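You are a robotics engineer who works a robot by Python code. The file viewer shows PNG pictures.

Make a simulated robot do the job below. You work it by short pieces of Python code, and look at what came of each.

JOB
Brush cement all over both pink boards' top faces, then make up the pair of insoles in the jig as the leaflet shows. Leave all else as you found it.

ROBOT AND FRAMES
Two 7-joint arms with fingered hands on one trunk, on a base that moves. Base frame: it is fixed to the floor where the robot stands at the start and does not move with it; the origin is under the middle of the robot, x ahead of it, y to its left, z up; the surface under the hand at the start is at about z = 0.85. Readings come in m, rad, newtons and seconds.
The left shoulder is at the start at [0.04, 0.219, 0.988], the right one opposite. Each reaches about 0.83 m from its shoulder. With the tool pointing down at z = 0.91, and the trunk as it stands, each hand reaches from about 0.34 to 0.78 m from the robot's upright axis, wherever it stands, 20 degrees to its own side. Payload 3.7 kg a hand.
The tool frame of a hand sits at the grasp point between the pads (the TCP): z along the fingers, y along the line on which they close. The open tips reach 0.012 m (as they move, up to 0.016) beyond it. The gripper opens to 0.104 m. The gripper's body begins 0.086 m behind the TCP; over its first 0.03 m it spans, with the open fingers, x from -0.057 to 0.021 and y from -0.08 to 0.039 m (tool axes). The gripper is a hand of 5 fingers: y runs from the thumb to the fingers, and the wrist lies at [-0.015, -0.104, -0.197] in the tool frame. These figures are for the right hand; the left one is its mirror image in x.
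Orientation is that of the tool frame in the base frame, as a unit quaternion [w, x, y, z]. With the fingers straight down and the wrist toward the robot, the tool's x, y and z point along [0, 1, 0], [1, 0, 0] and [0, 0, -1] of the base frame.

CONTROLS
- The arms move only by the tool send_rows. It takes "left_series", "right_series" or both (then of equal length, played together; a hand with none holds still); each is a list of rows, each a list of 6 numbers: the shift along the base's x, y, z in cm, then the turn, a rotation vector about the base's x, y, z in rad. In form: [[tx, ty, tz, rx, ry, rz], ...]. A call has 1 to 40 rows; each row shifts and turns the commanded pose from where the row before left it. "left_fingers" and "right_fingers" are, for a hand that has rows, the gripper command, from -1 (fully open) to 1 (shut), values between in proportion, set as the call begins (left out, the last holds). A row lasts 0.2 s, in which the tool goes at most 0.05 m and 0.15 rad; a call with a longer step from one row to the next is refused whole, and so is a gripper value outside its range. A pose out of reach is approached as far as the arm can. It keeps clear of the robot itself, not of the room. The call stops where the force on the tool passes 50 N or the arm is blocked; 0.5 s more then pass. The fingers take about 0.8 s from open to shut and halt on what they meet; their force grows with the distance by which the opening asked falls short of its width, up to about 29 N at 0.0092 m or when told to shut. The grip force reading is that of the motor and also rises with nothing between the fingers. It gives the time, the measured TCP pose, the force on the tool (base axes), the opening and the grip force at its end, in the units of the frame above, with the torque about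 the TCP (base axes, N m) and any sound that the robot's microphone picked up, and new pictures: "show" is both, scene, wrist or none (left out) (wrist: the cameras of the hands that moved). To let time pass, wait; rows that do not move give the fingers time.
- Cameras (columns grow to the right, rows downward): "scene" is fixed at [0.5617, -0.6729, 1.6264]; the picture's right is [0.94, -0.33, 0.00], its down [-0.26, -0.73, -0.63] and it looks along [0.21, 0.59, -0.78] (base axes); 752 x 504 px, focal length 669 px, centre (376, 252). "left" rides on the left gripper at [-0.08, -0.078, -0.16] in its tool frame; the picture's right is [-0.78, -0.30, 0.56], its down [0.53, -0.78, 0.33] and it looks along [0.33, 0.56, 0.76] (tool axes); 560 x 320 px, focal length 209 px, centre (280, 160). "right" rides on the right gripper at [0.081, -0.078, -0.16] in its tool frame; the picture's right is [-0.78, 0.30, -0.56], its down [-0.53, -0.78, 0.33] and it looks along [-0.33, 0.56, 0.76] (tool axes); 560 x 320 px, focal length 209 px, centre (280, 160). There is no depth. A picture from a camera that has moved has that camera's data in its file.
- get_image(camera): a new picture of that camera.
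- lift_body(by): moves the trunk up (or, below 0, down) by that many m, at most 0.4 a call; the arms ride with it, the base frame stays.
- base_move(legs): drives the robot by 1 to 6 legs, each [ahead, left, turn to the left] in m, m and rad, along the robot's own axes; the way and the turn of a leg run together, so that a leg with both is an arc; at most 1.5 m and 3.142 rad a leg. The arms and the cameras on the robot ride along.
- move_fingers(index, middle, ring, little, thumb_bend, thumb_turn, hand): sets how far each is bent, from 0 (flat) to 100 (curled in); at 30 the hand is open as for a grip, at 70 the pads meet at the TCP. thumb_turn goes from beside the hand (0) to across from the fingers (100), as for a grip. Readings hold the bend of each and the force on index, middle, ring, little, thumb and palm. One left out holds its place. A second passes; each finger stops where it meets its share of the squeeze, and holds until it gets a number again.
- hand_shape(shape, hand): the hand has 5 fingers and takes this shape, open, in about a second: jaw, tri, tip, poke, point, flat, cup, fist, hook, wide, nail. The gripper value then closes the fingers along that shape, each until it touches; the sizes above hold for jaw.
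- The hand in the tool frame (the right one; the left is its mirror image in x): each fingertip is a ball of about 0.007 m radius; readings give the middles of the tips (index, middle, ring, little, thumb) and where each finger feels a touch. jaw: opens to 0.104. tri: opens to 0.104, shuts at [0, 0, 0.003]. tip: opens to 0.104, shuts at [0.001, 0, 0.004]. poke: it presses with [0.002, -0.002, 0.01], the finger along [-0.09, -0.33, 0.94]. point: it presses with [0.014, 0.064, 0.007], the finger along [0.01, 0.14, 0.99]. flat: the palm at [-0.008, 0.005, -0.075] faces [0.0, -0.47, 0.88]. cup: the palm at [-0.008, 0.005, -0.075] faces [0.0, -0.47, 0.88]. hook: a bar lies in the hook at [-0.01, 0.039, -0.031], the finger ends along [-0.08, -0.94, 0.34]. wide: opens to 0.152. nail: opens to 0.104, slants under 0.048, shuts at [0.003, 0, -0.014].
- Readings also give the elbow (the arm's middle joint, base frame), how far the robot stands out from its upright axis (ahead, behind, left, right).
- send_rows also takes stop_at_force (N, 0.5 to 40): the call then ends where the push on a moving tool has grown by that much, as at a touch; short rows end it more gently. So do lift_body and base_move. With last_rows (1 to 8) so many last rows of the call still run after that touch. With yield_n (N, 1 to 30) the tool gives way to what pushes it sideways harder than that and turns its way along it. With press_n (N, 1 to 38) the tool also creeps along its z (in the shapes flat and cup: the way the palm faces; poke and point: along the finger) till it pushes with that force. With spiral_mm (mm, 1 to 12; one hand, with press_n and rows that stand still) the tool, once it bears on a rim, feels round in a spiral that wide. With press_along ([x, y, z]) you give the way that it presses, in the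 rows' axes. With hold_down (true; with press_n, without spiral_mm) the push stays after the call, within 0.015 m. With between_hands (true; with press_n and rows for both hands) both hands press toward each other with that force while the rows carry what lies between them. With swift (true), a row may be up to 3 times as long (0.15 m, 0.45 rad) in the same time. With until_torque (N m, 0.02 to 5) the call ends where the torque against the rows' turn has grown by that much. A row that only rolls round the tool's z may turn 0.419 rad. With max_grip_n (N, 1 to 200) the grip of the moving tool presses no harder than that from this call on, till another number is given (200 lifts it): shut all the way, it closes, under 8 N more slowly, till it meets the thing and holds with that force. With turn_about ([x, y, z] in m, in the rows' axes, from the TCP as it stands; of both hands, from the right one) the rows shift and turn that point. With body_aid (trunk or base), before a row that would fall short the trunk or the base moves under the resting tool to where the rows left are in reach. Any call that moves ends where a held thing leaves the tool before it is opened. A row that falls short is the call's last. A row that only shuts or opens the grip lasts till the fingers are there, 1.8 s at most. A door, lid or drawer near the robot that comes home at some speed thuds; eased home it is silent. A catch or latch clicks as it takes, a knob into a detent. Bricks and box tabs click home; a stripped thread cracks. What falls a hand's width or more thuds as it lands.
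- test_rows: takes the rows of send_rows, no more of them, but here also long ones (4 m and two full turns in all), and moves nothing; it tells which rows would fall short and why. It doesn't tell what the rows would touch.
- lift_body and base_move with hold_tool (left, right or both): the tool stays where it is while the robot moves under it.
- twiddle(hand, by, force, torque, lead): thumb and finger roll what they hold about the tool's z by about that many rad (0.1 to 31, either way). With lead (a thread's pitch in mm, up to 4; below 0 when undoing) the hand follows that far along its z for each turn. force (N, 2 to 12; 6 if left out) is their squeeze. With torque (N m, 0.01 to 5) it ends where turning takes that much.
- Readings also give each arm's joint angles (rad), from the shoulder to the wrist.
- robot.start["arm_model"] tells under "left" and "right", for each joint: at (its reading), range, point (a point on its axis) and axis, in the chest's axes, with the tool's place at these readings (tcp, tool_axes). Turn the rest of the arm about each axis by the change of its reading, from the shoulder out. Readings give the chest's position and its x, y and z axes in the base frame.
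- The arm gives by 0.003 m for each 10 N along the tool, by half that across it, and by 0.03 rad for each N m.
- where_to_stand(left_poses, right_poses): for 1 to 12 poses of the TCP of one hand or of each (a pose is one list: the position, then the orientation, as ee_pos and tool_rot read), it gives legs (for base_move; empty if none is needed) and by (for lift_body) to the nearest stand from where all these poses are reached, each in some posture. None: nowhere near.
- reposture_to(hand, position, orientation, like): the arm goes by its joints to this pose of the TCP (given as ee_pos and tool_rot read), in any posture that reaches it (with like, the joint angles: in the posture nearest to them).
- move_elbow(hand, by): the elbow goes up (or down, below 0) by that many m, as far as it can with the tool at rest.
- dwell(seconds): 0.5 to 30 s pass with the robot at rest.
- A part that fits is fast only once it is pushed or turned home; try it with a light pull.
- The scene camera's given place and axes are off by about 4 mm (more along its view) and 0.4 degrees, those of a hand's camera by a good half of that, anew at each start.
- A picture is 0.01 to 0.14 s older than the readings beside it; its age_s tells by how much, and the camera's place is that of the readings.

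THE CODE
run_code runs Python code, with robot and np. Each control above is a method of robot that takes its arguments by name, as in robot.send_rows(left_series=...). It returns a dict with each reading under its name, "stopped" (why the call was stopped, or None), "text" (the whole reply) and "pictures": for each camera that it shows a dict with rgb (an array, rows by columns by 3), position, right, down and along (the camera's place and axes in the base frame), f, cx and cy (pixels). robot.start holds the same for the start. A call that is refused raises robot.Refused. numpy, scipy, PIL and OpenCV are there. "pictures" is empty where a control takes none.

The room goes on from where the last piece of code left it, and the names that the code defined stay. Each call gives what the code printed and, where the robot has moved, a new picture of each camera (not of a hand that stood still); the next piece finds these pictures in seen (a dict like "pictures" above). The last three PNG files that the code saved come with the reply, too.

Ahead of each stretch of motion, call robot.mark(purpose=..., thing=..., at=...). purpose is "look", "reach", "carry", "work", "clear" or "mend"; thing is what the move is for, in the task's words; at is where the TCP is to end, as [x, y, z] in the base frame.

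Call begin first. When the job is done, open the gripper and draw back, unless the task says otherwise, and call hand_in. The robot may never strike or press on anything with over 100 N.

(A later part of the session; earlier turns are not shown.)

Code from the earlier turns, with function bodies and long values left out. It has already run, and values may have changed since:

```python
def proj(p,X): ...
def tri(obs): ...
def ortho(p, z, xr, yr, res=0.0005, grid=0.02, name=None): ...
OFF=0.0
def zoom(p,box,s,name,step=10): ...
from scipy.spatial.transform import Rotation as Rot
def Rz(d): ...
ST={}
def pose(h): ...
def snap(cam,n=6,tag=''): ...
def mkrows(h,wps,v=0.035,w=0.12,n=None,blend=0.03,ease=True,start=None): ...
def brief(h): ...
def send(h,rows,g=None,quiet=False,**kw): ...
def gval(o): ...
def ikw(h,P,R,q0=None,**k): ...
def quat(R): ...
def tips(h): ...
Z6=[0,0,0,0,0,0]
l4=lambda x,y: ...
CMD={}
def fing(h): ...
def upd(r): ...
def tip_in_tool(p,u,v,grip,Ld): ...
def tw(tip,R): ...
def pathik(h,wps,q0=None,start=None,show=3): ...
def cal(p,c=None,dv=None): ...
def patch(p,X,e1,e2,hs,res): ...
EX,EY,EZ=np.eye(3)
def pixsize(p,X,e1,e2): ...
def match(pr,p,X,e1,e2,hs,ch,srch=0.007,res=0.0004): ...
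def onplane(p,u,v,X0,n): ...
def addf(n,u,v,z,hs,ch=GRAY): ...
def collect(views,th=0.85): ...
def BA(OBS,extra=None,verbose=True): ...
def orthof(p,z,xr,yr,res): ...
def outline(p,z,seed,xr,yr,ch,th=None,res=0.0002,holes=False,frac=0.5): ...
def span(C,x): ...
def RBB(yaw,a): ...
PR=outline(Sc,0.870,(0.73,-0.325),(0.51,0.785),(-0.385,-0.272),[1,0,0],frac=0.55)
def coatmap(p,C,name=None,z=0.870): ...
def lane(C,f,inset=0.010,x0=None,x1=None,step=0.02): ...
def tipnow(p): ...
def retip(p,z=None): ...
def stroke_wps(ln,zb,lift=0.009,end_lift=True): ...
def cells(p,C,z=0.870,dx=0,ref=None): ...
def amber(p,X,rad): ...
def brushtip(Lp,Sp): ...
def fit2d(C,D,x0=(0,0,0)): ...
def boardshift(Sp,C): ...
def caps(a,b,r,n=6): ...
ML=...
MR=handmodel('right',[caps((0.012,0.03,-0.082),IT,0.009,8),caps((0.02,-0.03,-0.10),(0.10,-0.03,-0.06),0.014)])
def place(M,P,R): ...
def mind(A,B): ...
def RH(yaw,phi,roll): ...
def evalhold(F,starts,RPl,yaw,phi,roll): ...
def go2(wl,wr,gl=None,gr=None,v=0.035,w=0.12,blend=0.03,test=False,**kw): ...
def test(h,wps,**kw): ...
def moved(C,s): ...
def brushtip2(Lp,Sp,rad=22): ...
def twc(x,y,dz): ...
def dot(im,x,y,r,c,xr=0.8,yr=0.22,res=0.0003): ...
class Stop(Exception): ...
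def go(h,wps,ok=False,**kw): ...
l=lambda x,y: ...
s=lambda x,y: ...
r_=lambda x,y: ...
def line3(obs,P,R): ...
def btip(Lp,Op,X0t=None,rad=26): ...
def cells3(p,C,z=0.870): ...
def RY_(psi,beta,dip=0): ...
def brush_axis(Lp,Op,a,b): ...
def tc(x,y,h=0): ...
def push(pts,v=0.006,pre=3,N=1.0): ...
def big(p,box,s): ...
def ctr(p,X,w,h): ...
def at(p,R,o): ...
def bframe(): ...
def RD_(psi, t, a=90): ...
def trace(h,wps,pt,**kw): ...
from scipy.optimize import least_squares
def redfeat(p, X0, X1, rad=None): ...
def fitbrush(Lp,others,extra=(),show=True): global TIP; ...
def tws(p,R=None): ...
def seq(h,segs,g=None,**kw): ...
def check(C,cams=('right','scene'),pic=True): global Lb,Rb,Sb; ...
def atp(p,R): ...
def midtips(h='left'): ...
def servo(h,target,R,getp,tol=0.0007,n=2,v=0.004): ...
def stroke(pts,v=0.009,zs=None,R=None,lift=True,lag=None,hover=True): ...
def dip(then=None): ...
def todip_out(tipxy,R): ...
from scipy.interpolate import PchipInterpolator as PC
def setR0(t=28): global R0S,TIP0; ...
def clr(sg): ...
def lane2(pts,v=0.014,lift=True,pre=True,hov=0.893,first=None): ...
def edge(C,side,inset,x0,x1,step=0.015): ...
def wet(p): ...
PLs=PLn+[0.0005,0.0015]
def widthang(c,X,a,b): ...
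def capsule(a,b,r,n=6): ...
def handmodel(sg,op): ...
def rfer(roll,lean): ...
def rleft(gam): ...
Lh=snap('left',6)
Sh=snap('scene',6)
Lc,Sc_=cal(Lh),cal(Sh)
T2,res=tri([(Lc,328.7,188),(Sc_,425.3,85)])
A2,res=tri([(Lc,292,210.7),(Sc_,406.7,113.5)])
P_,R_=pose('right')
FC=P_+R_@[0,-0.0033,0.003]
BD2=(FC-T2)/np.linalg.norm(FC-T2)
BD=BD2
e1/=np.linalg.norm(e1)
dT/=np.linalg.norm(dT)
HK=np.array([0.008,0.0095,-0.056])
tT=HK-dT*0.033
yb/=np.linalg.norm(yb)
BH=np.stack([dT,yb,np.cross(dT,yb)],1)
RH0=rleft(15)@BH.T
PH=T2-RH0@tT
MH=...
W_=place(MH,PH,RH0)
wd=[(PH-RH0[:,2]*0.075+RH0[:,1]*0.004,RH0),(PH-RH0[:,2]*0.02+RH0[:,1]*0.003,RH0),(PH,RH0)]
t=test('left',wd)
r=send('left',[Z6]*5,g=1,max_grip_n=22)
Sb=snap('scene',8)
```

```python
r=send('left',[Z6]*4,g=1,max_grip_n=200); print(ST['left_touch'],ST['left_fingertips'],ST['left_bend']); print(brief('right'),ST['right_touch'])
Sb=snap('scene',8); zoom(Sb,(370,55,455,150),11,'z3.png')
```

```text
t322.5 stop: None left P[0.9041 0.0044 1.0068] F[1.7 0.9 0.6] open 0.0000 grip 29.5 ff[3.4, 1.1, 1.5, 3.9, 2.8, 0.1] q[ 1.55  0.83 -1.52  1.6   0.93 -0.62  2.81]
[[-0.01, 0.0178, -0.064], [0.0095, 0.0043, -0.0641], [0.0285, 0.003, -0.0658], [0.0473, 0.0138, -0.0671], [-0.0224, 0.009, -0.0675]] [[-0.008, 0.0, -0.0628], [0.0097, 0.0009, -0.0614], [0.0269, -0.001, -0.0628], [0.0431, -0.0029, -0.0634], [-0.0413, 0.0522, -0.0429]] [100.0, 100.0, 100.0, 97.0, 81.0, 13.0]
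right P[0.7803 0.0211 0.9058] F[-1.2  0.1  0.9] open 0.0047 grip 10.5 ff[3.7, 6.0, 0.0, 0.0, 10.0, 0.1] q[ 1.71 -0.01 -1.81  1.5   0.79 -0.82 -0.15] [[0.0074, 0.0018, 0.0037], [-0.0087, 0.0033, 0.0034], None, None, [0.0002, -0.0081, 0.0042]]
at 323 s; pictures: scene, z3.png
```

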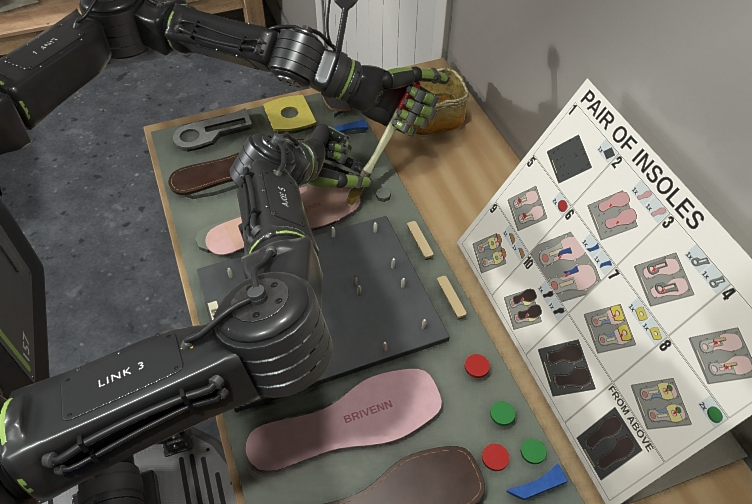

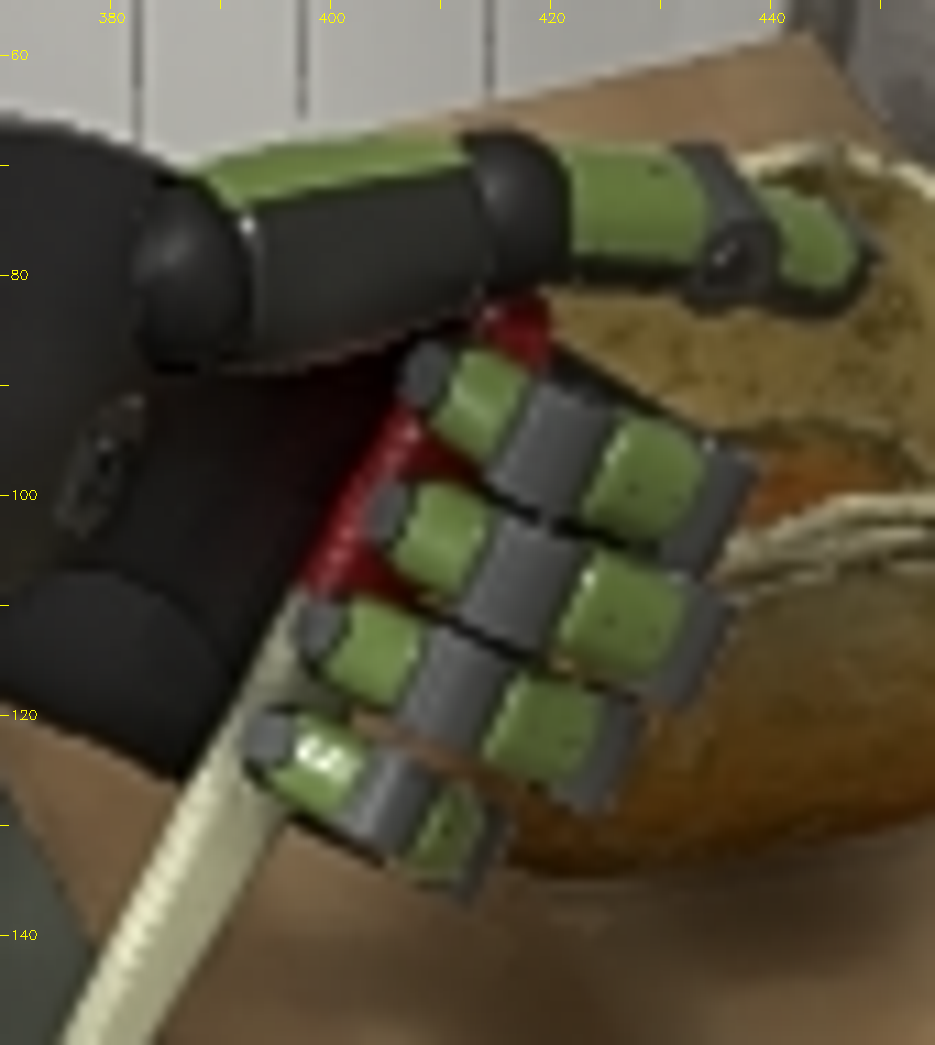

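```python
robot.mark(purpose='clear',thing='brush',at=[0.66,-0.02,0.96])
r=send('right',[Z6]*3,g=gval(0.034)); print(brief('left'),ST['left_touch'])
Pc,Rc_=CMD['right']
wd=[(Pc-Rc_[:,2]*0.04,Rc_),(Pc-Rc_[:,2]*0.085+[0,-0.015,0.012],Rc_)]
r=go('right',wd,v=0.025,blend=0.01); print(brief('left'),ST['left_touch'])
Sb=snap('scene',8); Rb=snap('right',8); zoom(Sb,(325,55,455,215),7,'z3.png'); zoom(Rb,(190,150,340,290),7,'z2.png')
```

```text
t324.4 stop: None right P[0.7806 0.0211 0.9059] F[-0.1  0.5  0.1] open 0.0343 grip 0.0 ff[0.0, 0.0, 0.0, 0.0, 0.0, 0.1] q[ 1.71 -0.01 -1.81  1.49  0.79 -0.82 -0.15]
left P[0.904  0.0045 1.0067] F[ 0.5 -0.1 -0.5] open 0.0000 grip 19.8 ff[2.2, 1.2, 1.3, 2.3, 2.3, 2.3] q[ 1.55  0.83 -1.52  1.6   0.93 -0.62  2.82] [[-0.0103, 0.017, -0.0637], [0.01, 0.0032, -0.0703], [0.0269, 0.0003, -0.0715], [0.0468, 0.0121, -0.069], [-0.0204, 0.0077, -0.0688]]
t325.9 stop: None right P[0.707  0.0132 0.9606] F[ 0.1 -0.4 -0.6] open 0.0343 grip 0.1 ff[0.0, 0.0, 0.0, 0.1, 0.0, 0.0] q[ 1.84  0.03 -1.72  1.78  0.84 -1.02 -0.03]
left P[0.904  0.0045 1.0065] F[-0.9 -0.3  0.3] open 0.0000 grip 21.1 ff[2.0, 1.3, 2.9, 2.1, 2.3, 2.7] q[ 1.55  0.83 -1.52  1.6   0.92 -0.61  2.82] [[-0.0106, 0.016, -0.0636], [0.0098, 0.0026, -0.0701], [0.0283, 0.0, -0.0731], [0.0468, 0.0127, -0.069], [-0.0201, 0.0074, -0.0683]]
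at 326 s; pictures: scene, right, z3.png, z2.png
```

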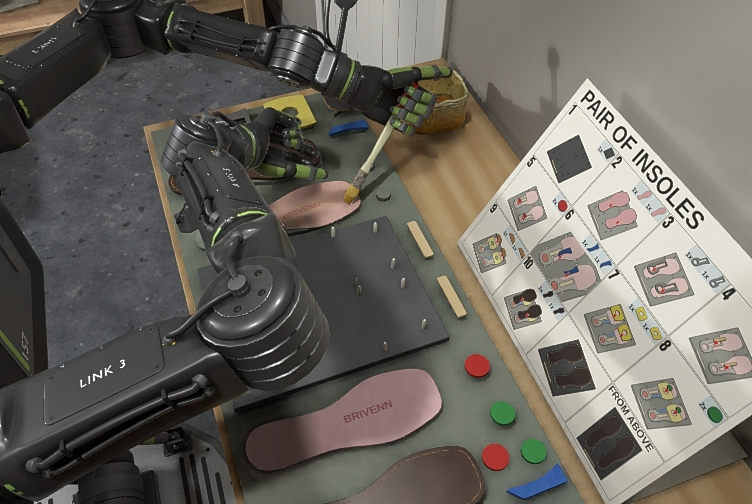

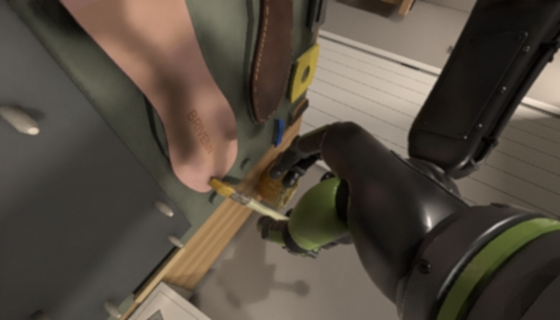

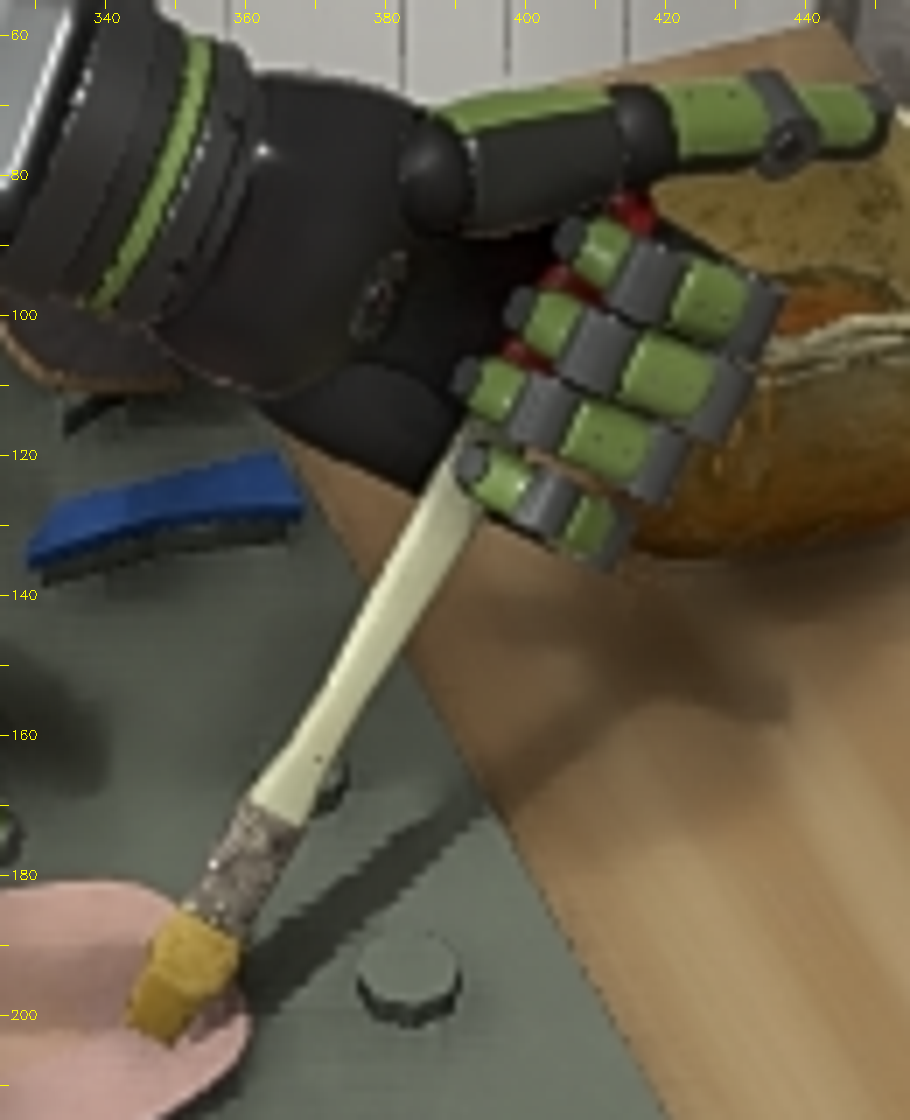

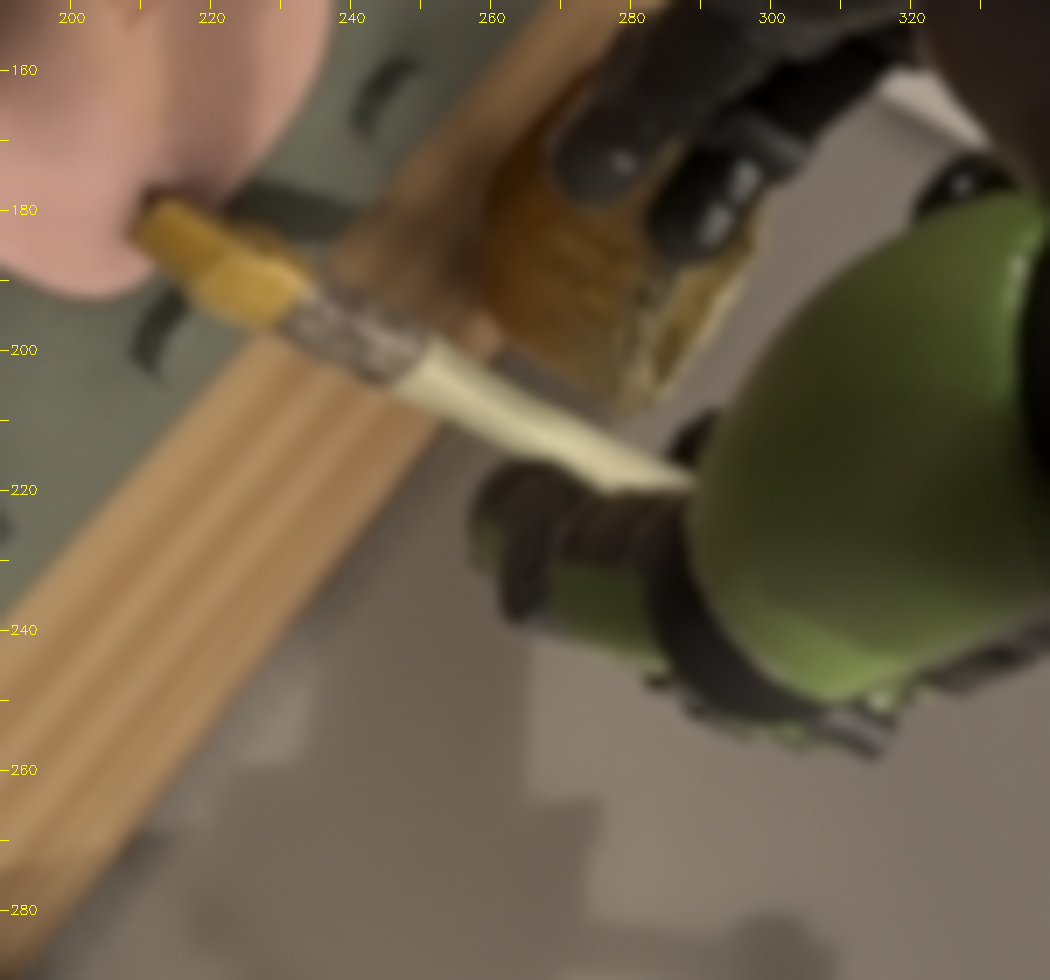

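```python
Rc,Sc_=cal(Rb),cal(Sb); P_,R_=pose('left')
Tp,res=tri([(Rc,210.3,180.5),(Sc_,346.7,202)]); print(Tp,res)
F2,res=tri([(Rc,231.7,193),(Sc_,354.7,186.5)]); print(F2,res)
F1,res=tri([(Rc,248.8,201.7),(Sc_,364.3,171.3)]); print(F1,res)
Hh=P_+R_@np.array([0.047,0.005,-0.069]); BD=(F2-Hh)/np.linalg.norm(F2-Hh); print(BD,(Tp-F1)/np.linalg.norm(Tp-F1))
e1=np.cross(EZ,-BD); e1/=np.linalg.norm(e1); e2=np.cross(BD,e1)
print('scene fer',widthang(Sc_,F1,(360.3,169.3),(368.3,173.3)),'right fer',widthang(Rc,F1,(251.3,198.3),(246.3,205)))
print('scene tip',widthang(Sc_,Tp,(343.3,200),(349.7,204.2)),'right tip',widthang(Rc,Tp,(211.5,177.8),(208.7,183.3)))
TIP=R_.T@(Tp-P_); dT=R_.T@BD; print(TIP,dT,'tool y',np.degrees(np.arctan2(R_[:,1]@e2,R_[:,1]@e1)),'tool z',np.degrees(np.arctan2(R_[:,2]@e2,R_[:,2]@e1)))
print(ST['left_fingertips'])
```

```text
[0.7531 0.0097 0.8728] [array([-0.1,  0. ]), array([-0., -0.])]
[0.7685 0.0159 0.8971] [array([-0.9,  0.1]), array([-0.1, -0.7])]
[0.787  0.0249 0.9153] [array([-1. ,  0.2]), array([-0.2, -0.8])]
[-0.6617 -0.2848 -0.6935] [-0.6006 -0.2689 -0.753 ]
scene fer (np.float64(-123.1), np.float64(13.5)) right fer (np.float64(-86.5), np.float64(10.6))
scene tip (np.float64(-122.9), np.float64(11.8)) right tip (np.float64(-86.5), np.float64(7.2))
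[ 0.1837 -0.0026 -0.0833] [ 0.989  -0.0982 -0.1105] tool y 76.84601095213867 tool z 167.47470060731536
[[-0.0081, -0.001, -0.065], [0.0097, -0.003, -0.0679], [0.0274, -0.0047, -0.0717], [0.0441, -0.0032, -0.067], [-0.0515, 0.0484, -0.0417]]
at 326 s; pictures: none, as the robot has not moved
```

```python
TIP=np.array([0.1837,-0.0026,-0.0833]); dT=np.array([0.988,-0.09,-0.125]); dT/=np.linalg.norm(dT)
yb=np.array([0,1,0.])-dT*dT[1]; yb/=np.linalg.norm(yb); BH=np.stack([dT,yb,np.cross(dT,yb)],1)
def RF(psi,e,gam):
    b=Rz(psi)@np.array([-np.cos(np.radians(e)),0,-np.sin(np.radians(e))]); a1=Rz(psi)@EY; a2=np.cross(b,a1)
    z=-np.cos(np.radians(gam))*a1+np.sin(np.radians(gam))*a2; return np.stack([b,np.cross(z,b),z],1)@BH.T
MF=np.vstack([ML[:51],capsule((-0.008,0.028,-0.08),(-0.008,0.022,-0.03),0.011),capsule((-0.008,0.022,-0.03),(-0.008,-0.006,-0.042),0.01,3),capsule((-0.03,-0.03,-0.095),(-0.05,0.048,-0.042),0.012)])
MB=capsule(TIP-dT*0.012,TIP-dT*0.14,0.007,12)
IT=np.array([0.01,0.0898,-0.0165])
def hold(p,R): return (np.array([p[0],p[1],0.875])-R@IT,R)
def camat(P,R):
    return dict(position=P+R@[0.081,-0.078,-0.16],right=R@[-0.78,0.30,-0.56],down=R@[-0.53,-0.78,0.33],along=R@[-0.33,0.56,0.76],f=209,cx=280,cy=160)
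for nm,p,yaw in(('Lwaist',(0.635,-0.002),80),('Lwaist',(0.635,-0.002),60),('Lheel',(0.546,0.002),20),('Rheel',(0.530,-0.334),75),('Rheel',(0.530,-0.334),55),('Rwaist',(0.625,-0.35),85)):
    Ph,Rh=hold(p,RH(yaw,28,-5)); q,e,mg,el=ikw('right',Ph,Rh,[1.87,-0.1,-1.61,1.91,1.67,-1.49,1.61],it=80); W_=place(MR,Ph,Rh); o=np.r_[W_[:51],W_[59:]]
    C=PLs if nm[0]=='L' else PR; uv=proj(camat(Ph,Rh),np.c_[C[::len(C)//8],np.full(len(C[::len(C)//8]),0.868)])
    print(nm,yaw,'e%.3f mg%.2f'%(e,mg),np.round(q,2),np.round(el,2),'low %.3f'%(o[:,2]-o[:,3]).min(),np.round(uv).astype(int).tolist())
q0=[1.37,1.3,-1.5,2.0,2.1,-0.35,1.3]
for e_,gam in((50,0),(60,0),(60,-15),(70,-15),(70,-30),(60,-30),(60,15)):
    out=[]
    for tp_ in[(0.54,0.0),(0.78,0.05),(0.525,-0.335),(0.76,-0.35)]:
        Pq,Rq=tw((*tp_,0.868),RF(2,e_,gam)); q,e,mg,el=ikw('left',Pq,Rq,q0,it=80); out.append('e%.3f mg%.2f el%.2f'%(e,mg,el[2]))
    W_=place(MF,Pq,Rq); print(e_,gam,out,'low %.3f'%(W_[:,2]-W_[:,3]).min())
```

```text
Lwaist 80 e0.000 mg0.50 [ 1.77  0.1  -1.64  1.56  1.69 -1.37  0.02] [ 0.57 -0.38  1.14] low 0.906 [[387, 154], [378, 110], [339, 88], [287, 65], [223, 57], [257, 112], [312, 135], [350, 166], [386, 155]]
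Lwaist 60 e0.000 mg0.49 [ 1.81  0.09 -1.67  1.65  1.67 -1.37  0.47] [ 0.57 -0.37  1.15] low 0.906 [[393, 118], [373, 79], [328, 73], [272, 72], [209, 91], [259, 129], [316, 129], [361, 143], [392, 119]]
Lheel 20 e0.000 mg0.29 [ 1.96 -0.11 -1.67  1.89  1.74 -1.4   1.58] [ 0.55 -0.31  1.19] low 0.906 [[419, 18], [388, -2], [354, 28], [318, 67], [292, 118], [335, 116], [370, 81], [406, 63], [420, 19]]
Rheel 75 e0.000 mg0.13 [ 1.8   1.32 -1.6   2.38  1.72 -1.49 -0.28] [ 0.36 -0.67  1.1 ] low 0.906 [[421, 174], [411, 140], [377, 131], [339, 113], [294, 114], [323, 156], [362, 176], [393, 193], [421, 174]]
Rheel 55 e0.000 mg0.03 [ 1.83  1.34 -1.61  2.49  1.68 -1.51  0.15] [ 0.35 -0.67  1.1 ] low 0.906 [[431, 123], [413, 94], [378, 100], [335, 97], [293, 117], [333, 145], [374, 148], [408, 151], [431, 124]]
Rwaist 85 e0.000 mg0.54 [ 1.77  1.12 -1.65  1.96  1.73 -1.47 -0.69] [ 0.42 -0.64  1.11] low 0.906 [[381, 160], [373, 116], [332, 94], [286, 56], [226, 39], [259, 102], [307, 141], [344, 172], [381, 160]]
50 0 ['e0.000 mg0.20 el1.04', 'e0.000 mg0.87 el0.99', 'e0.000 mg0.25 el0.85', 'e0.000 mg0.26 el1.04'] low 0.950
60 0 ['e0.000 mg0.09 el1.00', 'e0.000 mg0.86 el0.98', 'e0.000 mg0.25 el0.85', 'e0.000 mg0.27 el0.98'] low 0.967
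60 -15 ['e0.000 mg0.24 el0.98', 'e0.000 mg0.80 el0.94', 'e0.000 mg0.34 el0.84', 'e0.000 mg0.30 el0.99'] low 0.965
70 -15 ['e0.000 mg0.14 el0.95', 'e0.000 mg0.79 el0.92', 'e0.000 mg0.35 el0.83', 'e0.000 mg0.41 el1.06'] low 0.974
70 -30 ['e0.000 mg0.31 el0.86', 'e0.000 mg0.63 el0.93', 'e0.000 mg0.51 el1.11', 'e0.000 mg0.24 el0.96'] low 0.959
60 -30 ['e0.000 mg0.41 el0.87', 'e0.000 mg0.59 el0.95', 'e0.000 mg0.56 el1.10', 'e0.000 mg0.17 el0.98'] low 0.953
60 15 ['e0.014 mg0.00 el0.92', 'e0.000 mg0.97 el1.06', 'e0.000 mg0.16 el0.87', 'e0.000 mg0.17 el0.98'] low 0.970
at 326 s; pictures: none, as the robot has not moved
```

```python
RHW=RH(65,28,-5); Ph,Rh=hold((0.636,-0.001),RHW); MRw=place(MR,Ph,Rh)
for tp_ in[(0.54,0.0),(0.55,-0.019),(0.605,-0.012),(0.60,0.033),(0.66,-0.008),(0.66,0.003),(0.78,0.0)]:
    w_=tw((*tp_,0.866),RF(2,55,-12)); print(tp_,'hand %.3f brush %.3f'%(mind(place(MF,*w_),MRw),mind(place(MB,*w_),MRw)))
robot.mark(purpose='reach',thing='left pink board (hold it down)',at=list(map(float,Ph)))
wd=[(Ph+[0,0,0.045],Rh)]; t=test('right',wd); assert 'every row' in t
r=go('right',wd)
r=upd(robot.move_fingers(hand='right',index=5,middle=100,ring=100,little=100,thumb_bend=35,thumb_turn=15)); print(r['stopped'],ST['right_fingertips'])
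```

```text
(0.54, 0.0) hand -0.023 brush 0.002
(0.55, -0.019) hand -0.025 brush -0.015
(0.605, -0.012) hand -0.008 brush -0.008
(0.6, 0.033) hand 0.015 brush 0.022
(0.66, -0.008) hand 0.035 brush 0.016
(0.66, 0.003) hand 0.038 brush 0.015
(0.78, 0.0) hand 0.151 brush 0.130
every row is in reach
t328.8 stop: None right P[ 0.6082 -0.0842  0.9489] F[ 0.2 -0.3 -0.1] open 0.0343 grip 0.1 ff[0.1, 0.0, 0.0, 0.0, 0.0, 0.0] q[ 1.8   0.09 -1.52  1.6   1.68 -1.52  0.35]
None [[0.0079, 0.0503, 0.0041], [-0.0094, 0.0036, -0.0033], [-0.0256, -0.0091, -0.062], [-0.0365, -0.0102, -0.0668], [0.0165, -0.0558, 0.002]]
at 330 s; pictures: scene, right
```

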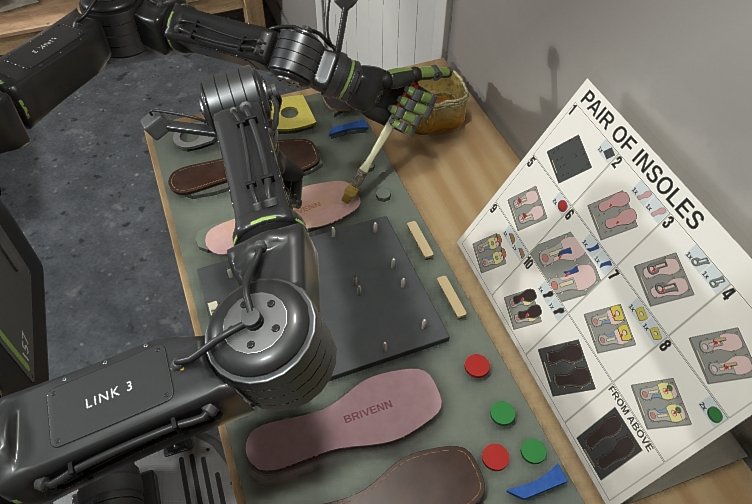

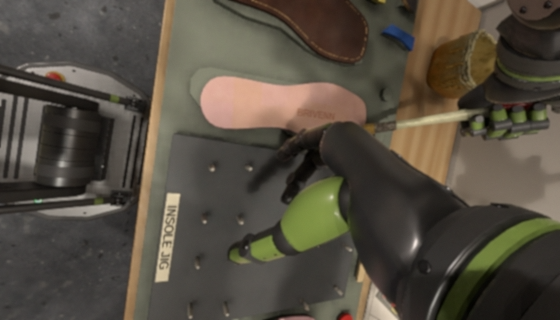

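```python
pts=[(0.54,0.0),(0.55,-0.019),(0.60,-0.012),(0.60,0.033),(0.64,0.038)]
for psi,e_,gam in((2,55,-12),(30,55,-45),(45,55,-60),(45,45,-55),(45,45,-40),(60,50,-65),(60,50,-80),(35,45,-35)):
    out=[]
    for tp_ in pts:
        w_=tw((*tp_,0.866),RF(psi,e_,gam)); q,e,mg,el=ikw('left',*w_,q0,it=80); out.append('%.3f/%.3f m%.2f'%(mind(place(MF,*w_),MRw),mind(place(MB,*w_),MRw),mg if e<1e-3 else -1))
    W_=place(MF,*w_); print(psi,e_,gam,out,'el',np.round(el,2),'low %.3f'%(W_[:,2]-W_[:,3]).min())
```

```text
2 55 -12 ['-0.023/0.002 m0.26', '-0.025/-0.015 m0.28', '-0.012/-0.010 m0.47', '0.015/0.022 m0.52', '0.045/0.022 m0.69'] el [0.4  0.33 0.95] low 0.955
30 55 -45 ['0.008/0.036 m0.32', '-0.007/0.015 m0.32', '0.014/-0.006 m0.51', '0.051/0.030 m0.58', '0.070/0.025 m0.74'] el [0.37 0.26 0.84] low 0.921
45 55 -60 ['0.029/0.053 m0.31', '0.010/0.032 m0.31', '0.028/0.001 m0.49', '0.066/0.032 m0.56', '0.083/0.026 m0.72'] el [0.36 0.22 0.81] low 0.895
45 45 -55 ['0.035/0.052 m0.33', '0.019/0.032 m0.33', '0.042/0.001 m0.51', '0.082/0.032 m0.59', '0.101/0.028 m0.74'] el [0.35 0.23 0.81] low 0.881
45 45 -40 ['0.034/0.052 m0.17', '0.019/0.032 m0.17', '0.043/0.001 m0.35', '0.085/0.032 m0.42', '0.105/0.028 m0.56'] el [0.32 0.31 0.88] low 0.914
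60 50 -65 ['0.051/0.064 m0.23', '0.032/0.046 m0.23', '0.046/0.008 m0.39', '0.084/0.034 m0.46', '0.103/0.028 m0.60'] el [0.32 0.2  0.79] low 0.874
60 50 -80 ['0.056/0.064 m0.40', '0.036/0.046 m0.40', '0.044/0.008 m0.57', '0.083/0.034 m0.63', '0.101/0.028 m0.64'] el [0.36 0.16 0.79] low 0.849
35 45 -35 ['0.020/0.042 m0.24', '0.008/0.021 m0.24', '0.032/-0.004 m0.42', '0.073/0.030 m0.49', '0.095/0.027 m0.65'] el [0.35 0.31 0.88] low 0.925
at 330 s; pictures: none, as the robot has not moved
```

```python
r=go('right',[(Ph+[0,0,0.006],Rh)],v=0.006); print(ST['right_fingertips'],tips('right')[0])
assert ST['right_fingertips'][0][1]>0.08
r=send('right',[Z6]*6,press_n=5,press_along=[0,0,-1],hold_down=True); CMD['right']=None; print(tips('right')[0],ST['right_touch'])
Rb=snap('right',8); Sb=snap('scene',6); zoom(Rb,(180,20,480,200),4,'z2.png'); coatmap(Rb,PLs,'c.png',z=0.868)
```

```text
t332.2 stop: None right P[ 0.6069 -0.0849  0.9078] F[-0.1  0.6  0.3] open 0.1223 grip 0.1 ff[0.1, 0.1, 0.0, 0.0, 0.0, 0.0] q[ 1.74  0.1  -1.58  1.64  1.62 -1.46  0.37]
[[0.0085, 0.0781, -0.008], [-0.0082, -0.0208, -0.0326], [-0.0251, -0.01, -0.0629], [-0.0365, -0.0102, -0.0668], [0.0369, -0.0558, -0.0021]] [ 0.6295 -0.0158  0.8769]
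Traceback (most recent call last):
  File "code140", line 3, in <module>
    assert ST['right_fingertips'][0][1]>0.08
           ^^^^^^^^^^^^^^^^^^^^^^^^^^^^^^^^^
AssertionError
at 332 s; pictures: scene, right
```

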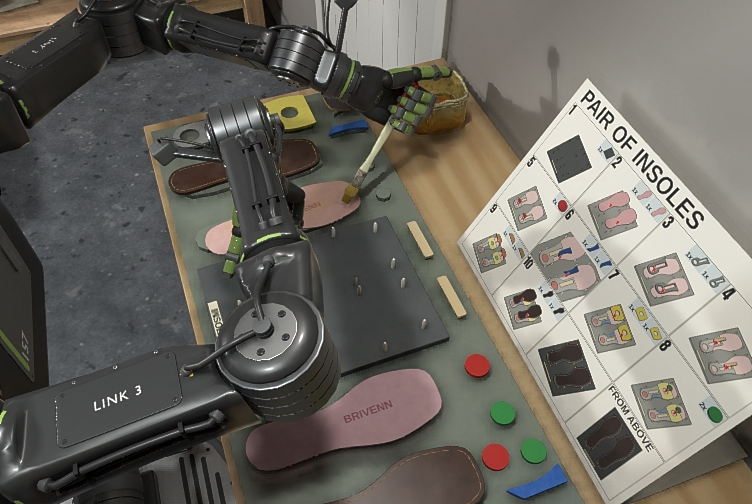

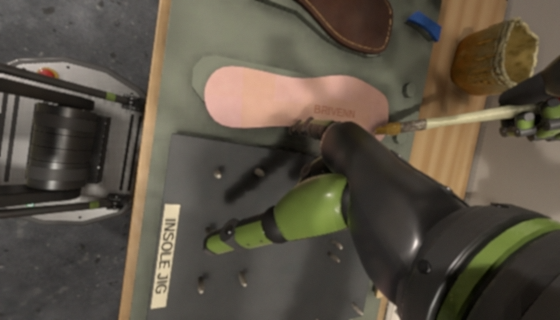

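```python
print(tips('right'))
r=upd(robot.dwell(seconds=2.0)); print(ST['right_fingertips'],tips('right')[0],ST['right_finger forces'])
if ST['right_fingertips'][0][1]>0.085:
    r=send('right',[Z6]*6,press_n=5,press_along=[0,0,-1],hold_down=True); CMD['right']=None; print(tips('right'),ST['right_touch'])
Rb=snap('right',8); Sb=snap('scene',6); zoom(Rb,(180,20,480,200),4,'z2.png'); coatmap(Rb,PLs,'c.png',z=0.868)
```

```text
[[ 0.6295 -0.0158  0.8769]
 [ 0.6107 -0.0894  0.9469]
 [ 0.6341 -0.0733  0.9696]
 [ 0.6449 -0.076   0.9739]
 [ 0.5523 -0.1139  0.9334]]
[[0.011, 0.095, -0.0208], [-0.0098, -0.0164, -0.0459], [-0.0251, -0.01, -0.0629], [-0.0365, -0.0102, -0.0668], [0.0603, -0.0521, -0.0123]] [0.6359 0.0028 0.8804] [0.1, 0.1, 0.0, 0.0, 0.1, 0.0]
t335.9 stop: None right P[ 0.6076 -0.0844  0.9005] F[-0.2 -1.6  1.8] open 0.1415 grip 1.6 ff[2.5, 0.1, 0.0, 0.0, 0.1, 0.0] q[ 1.73  0.1  -1.59  1.64  1.6  -1.44  0.38]
[[ 0.6361  0.0061  0.8751]
 [ 0.6178 -0.072   0.9534]
 [ 0.6346 -0.0733  0.9624]
 [ 0.6455 -0.0761  0.9668]
 [ 0.5305 -0.0915  0.9341]] [[0.0117, 0.098, -0.0183], None, None, None, None]
at 336 s; pictures: scene, right, z2.png, c.png
```

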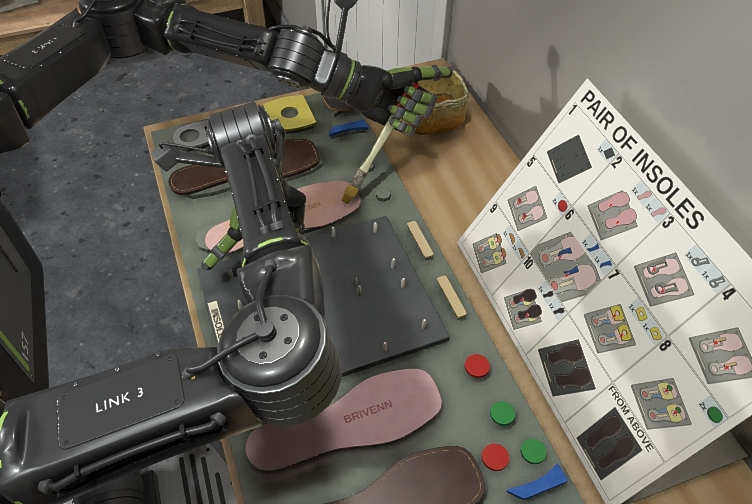

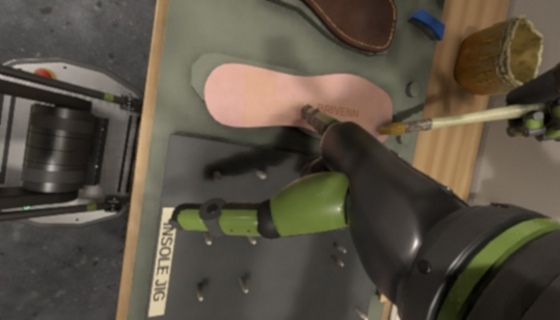

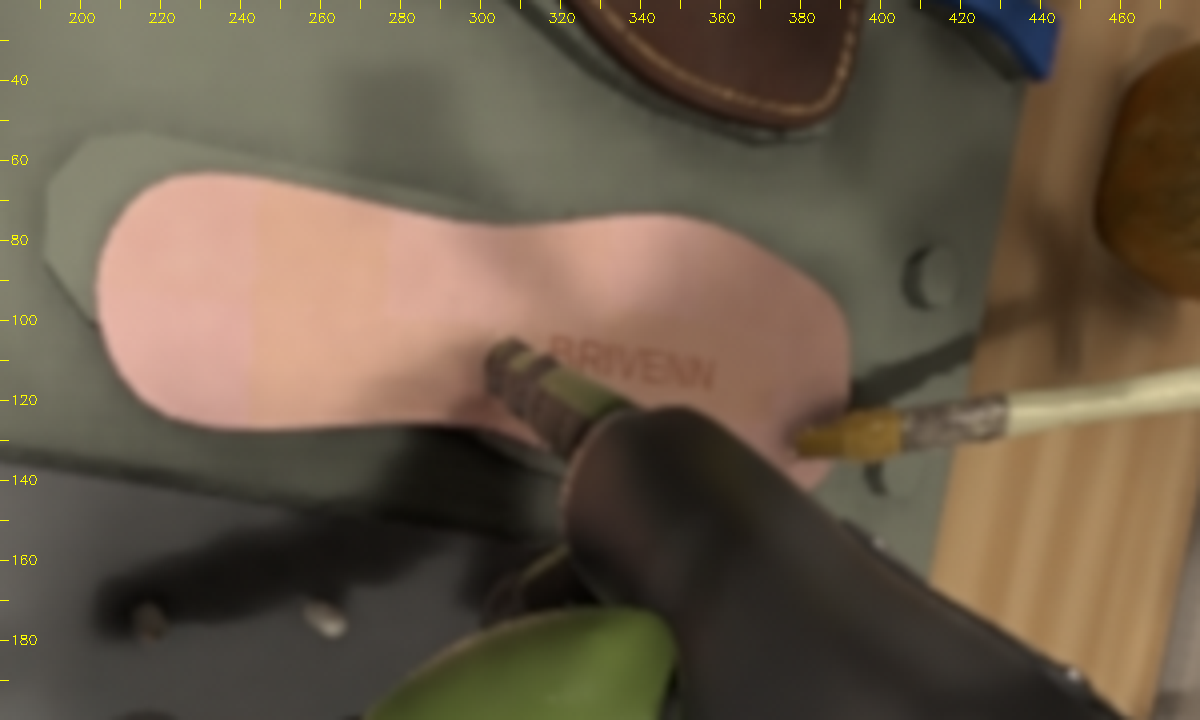

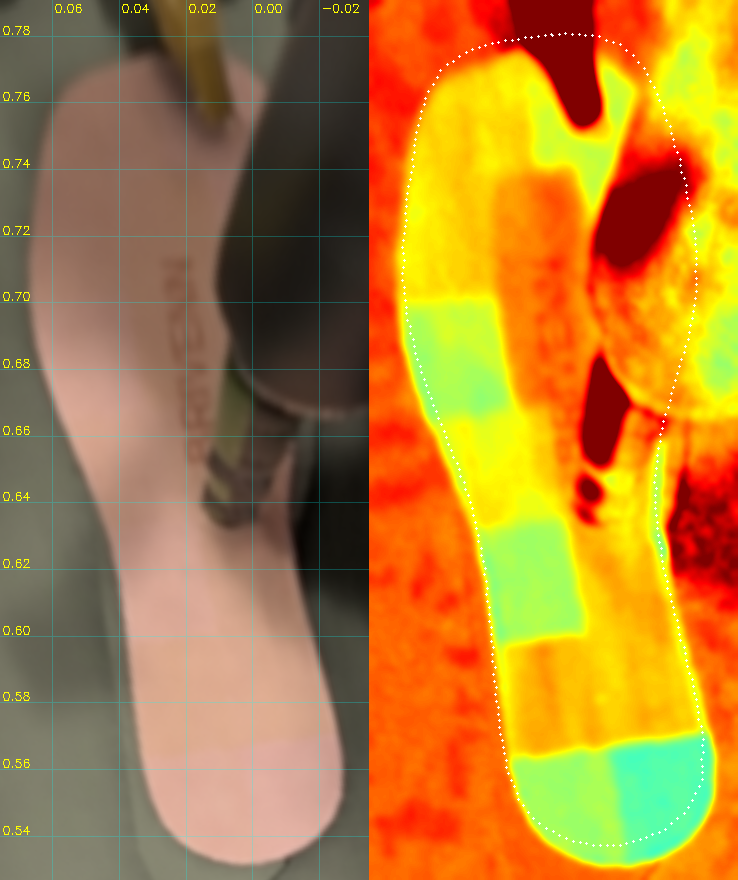

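```python
from scipy.ndimage import map_coordinates,gaussian_filter1d
def resamp(C,step=0.003):
    C=gaussian_filter1d(C,3,axis=0,mode='wrap') if len(C)>300 else C
    D=np.vstack([C,C[:1]]); s=np.r_[0,np.cumsum(np.linalg.norm(np.diff(D,axis=0),axis=1))]; t=np.arange(0,s[-1],step)
    return np.c_[np.interp(t,s,D[:,0]),np.interp(t,s,D[:,1])]
def normals(C):
    T=np.roll(C,-1,0)-np.roll(C,1,0); N=np.c_[T[:,1],-T[:,0]]; N/=np.linalg.norm(N,axis=1)[:,None]
    area=np.sum(C[:,0]*np.roll(C[:,1],-1)-C[:,1]*np.roll(C[:,0],-1)); return N*np.sign(area)
def edges(c,C,z,chf,rng=0.008):
    N=normals(C); ts=np.arange(-rng,rng,0.0002); W=C[:,None]+N[:,None]*ts[None,:,None]
    uv=proj(c,np.concatenate([W,np.full(W.shape[:2]+(1,),z)],2)); im=chf(c['rgb'].astype(float))
    v=map_coordinates(im,[uv[...,1]-0.5+OFF,uv[...,0]-0.5+OFF],order=1,cval=np.nan)
    g=-gaussian_filter1d(v,3,axis=1,order=1); g=np.nan_to_num(g,nan=0); k=g.argmax(1); st=g.max(1)
    ok=(st>0.35*np.percentile(st,75))&(k>1)&(k<len(ts)-2); return C+N*ts[k][:,None],N,ok
def fitshape(ps,C0,z,chf,rng=0.008,show=True):
    C=resamp(C0); s=np.zeros(3); c0=C0.mean(0); mv=lambda X,s:(X-c0)@Rz(s[2])[:2,:2].T+c0+s[:2]
    for it in range(3):
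        Cm=mv(C,s); E=[edges(cal(p),Cm,z,chf,rng if it==0 else 0.003) for p in ps]
        def f(x): X=mv(C,x*[1,1,1000]); return np.concatenate([((e-X)*n).sum(1)[ok] for e,n,ok in E])
        o=least_squares(f,s/[1,1,1000],loss='cauchy',f_scale=0.0006,x_scale=0.001); s=o.x*[1,1,1000]
    if show: print('shift',np.round(s,4),'med res %.4f mean %.4f n %d'%(np.median(np.abs(o.fun)),np.median(o.fun),len(o.fun)))
    return mv(C0,s),s
PINK=lambda im:im[...,0]-0.9*im[...,1]
PLr,s=fitshape([Rb],PLs,0.868,PINK); PLq,s=fitshape([Sb],PLs,0.868,PINK)
PLs,_=fitshape([Rb,Sb],PLs,0.868,PINK); coatmap(Rb,PLs,'c.png',z=0.868)
for x in np.arange(0.54,0.78,0.02): print(round(x,3),np.round(span(PLs,x),3))
print(PLs[:,0].min(),PLs[:,0].max())
```

```text
shift [-0.0058 -0.      1.6124] med res 0.0002 mean 0.0000 n 147
shift [-0.0039  0.0014  1.3697] med res 0.0004 mean 0.0004 n 116
shift [-0.0052  0.0003  1.663 ] med res 0.0004 mean 0.0000 n 261
0.54 [-0.019  0.023]
0.56 [-0.027  0.033]
0.58 [-0.024  0.036]
0.6 [-0.018  0.038]
0.62 [-0.013  0.041]
0.64 [-0.011  0.047]
0.66 [-0.012  0.056]
0.68 [-0.018  0.063]
0.7 [-0.021  0.067]
0.72 [-0.019  0.067]
0.74 [-0.015  0.065]
0.76 [-0.007  0.059]
0.5321173473168187 0.7754628923918929
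at 336 s; pictures: c.png
```

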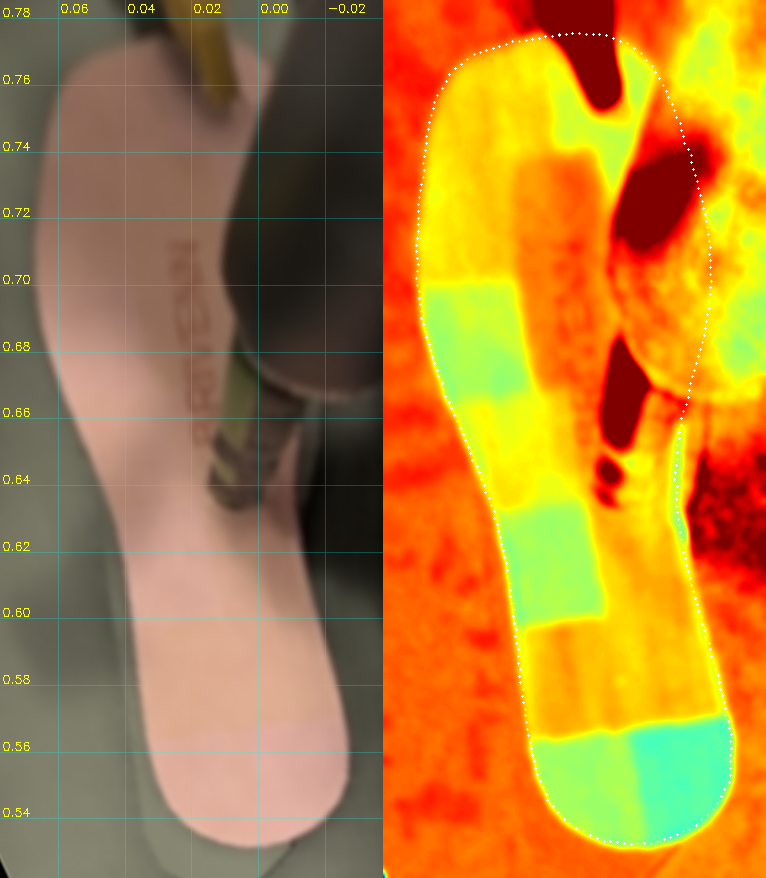

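```python
WD=np.array([0,0.68,0.73]); ZB=0.868
def cw(p,R):
    w=WD if (R@WD)[2]<0 else -WD
    return (np.array(p,float)-R@(TIP+0.0065*w),R)
def lane3(pts,R,dep=0.005,v=0.014,lift=True,pre=True,via=None,hov=0.018,lag=0.005):
    pts=np.array(pts); s=np.r_[0,np.cumsum(np.linalg.norm(np.diff(pts,axis=0),axis=1))]
    ss=np.linspace(0,s[-1],max(2,int(s[-1]/0.012)+1)); Q=PC(s,pts)(ss) if len(pts)>2 else np.c_[np.interp(ss,s,pts[:,0]),np.interp(ss,s,pts[:,1])]
    b=-(R@dT)[:2]; b/=np.linalg.norm(b); t0=(Q[1]-Q[0])/np.linalg.norm(Q[1]-Q[0]); N=lambda q,z,l=0:cw((*(q+b*l),z),R); segs=[]
    if pre: segs.append(((via or [])+[N(Q[0]+t0*0.004,ZB+hov),N(Q[0]-t0*0.003,ZB+0.004)],dict(v=0.04,blend=0.008)))
    segs.append((([N(Q[0]-t0*0.002,ZB),N(Q[0],ZB-dep,lag)] if pre else [])+[N(q,ZB-dep,lag) for q in Q[1:]],dict(v=v,blend=0.004,ease=not lift and not pre)))
    if lift: segs.append(([N(Q[-1],ZB+0.003),N(Q[-1]-t0*0.004,ZB+hov)],dict(v=0.014,blend=0.004,ease=False)))
    return segs
def clr(sg):
    M=place(MR,*pose('right')); st=CMD.get('left') or pose('left'); P,R=st[0].copy(),st[1]; out=[]
    for wps,o in sg:
        for x in mkrows('left',wps,start=(P,R),**o):
            P=P+np.array(x[:3])/100; R=Rot.from_rotvec(x[3:]).as_matrix()@R; W_=place(MF,P,R); out.append((mind(W_,M),mind(place(MB,P,R),M),(W_[:,2]-W_[:,3]).min()))
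    return np.round(np.min(out,0),3)
def tseq(sg):
    st=CMD.get('left') or pose('left'); rows=[]
    for wps,o in sg: rows+=mkrows('left',wps,start=st,**o); st=(np.array(wps[-1][0]),wps[-1][1])
    t=robot.test_rows(left_series=rows[:40])['text']; return t
RA=RF(4,52,0); P_,R_=CMD['left']
sg=lane3([(0.662,0.046),(0.69,0.051),(0.73,0.051)],RA,lift=False,via=[(P_+[0,0,0.02],R_)])
c=clr(sg); t=tseq(sg); print(c,t[:200]); assert c[:2].min()>0.008 and 'every row' in t
robot.mark(purpose='work',thing='brush cement on the left pink board',at=list(map(float,sg[-1][0][-1][0])))
sg.append(([sg[-1][0][-1]],dict(n=3,ease=False)))
r=seq('left',sg); print(ST['left_touch'],ST.get('left_mean force'),ST['left_ft_torque'],brief('right'))
Rb=snap('right',8); Sb=snap('scene',6); P_,R_=pose('left'); print(P_+R_@TIP); coatmap(Rb,PLs,'c.png',z=0.868); ortho(cal(Sb),0.868,(0.66,0.79),(-0.03,0.09),0.00015,0.01,'o2.png'); print(np.round(cells3(Rb,PLs,0.868)-0.028,3))
```

```text
[0.072 0.041 0.951] every row is in reach
left fingertips at the last pose, as now bent (base frame): [[0.836, 0.07, 1.027], [0.824, 0.07, 1.013], [0.813, 0.074, 0.999], [0.806, 0.064, 0.984], [0.903, 0.057, 1.039]]
t339.6 stop: None left P[0.8417 0.0025 1.0263] F[-0.9  0.1  0.9] open 0.0000 grip 29.2 ff[2.5, 0.8, 3.3, 3.9, 1.2, 4.2] q[ 1.31  0.95 -1.25  1.52  2.19 -0.49  1.31]
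[[-0.01, 0.0159, -0.0627], [0.011, 0.003, -0.0701], [0.0282, 0.0002, -0.0747], [0.046, 0.0005, -0.0721], [-0.0214, 0.0082, -0.0688]] [-0.2, -0.1, 0.76] [0.07, 0.12, 0.01] right P[ 0.6083 -0.0847  0.8976] F[-1.2 -1.7  4.6] open 0.1431 grip 2.3 ff[4.7, 0.1, 0.0, 0.0, 0.0, 0.0] q[ 1.73  0.1  -1.58  1.65  1.6  -1.44  0.38]
[0.7305 0.0549 0.8664]
[[0.088   nan 0.067]
 [0.199 0.115 0.223]
 [0.091 0.119 0.096]
 [0.08    nan 0.148]
 [0.058   nan 0.099]
 [0.101   nan 0.093]
 [0.051   nan 0.033]]
at 340 s; pictures: scene, left, c.png, o2.png
```

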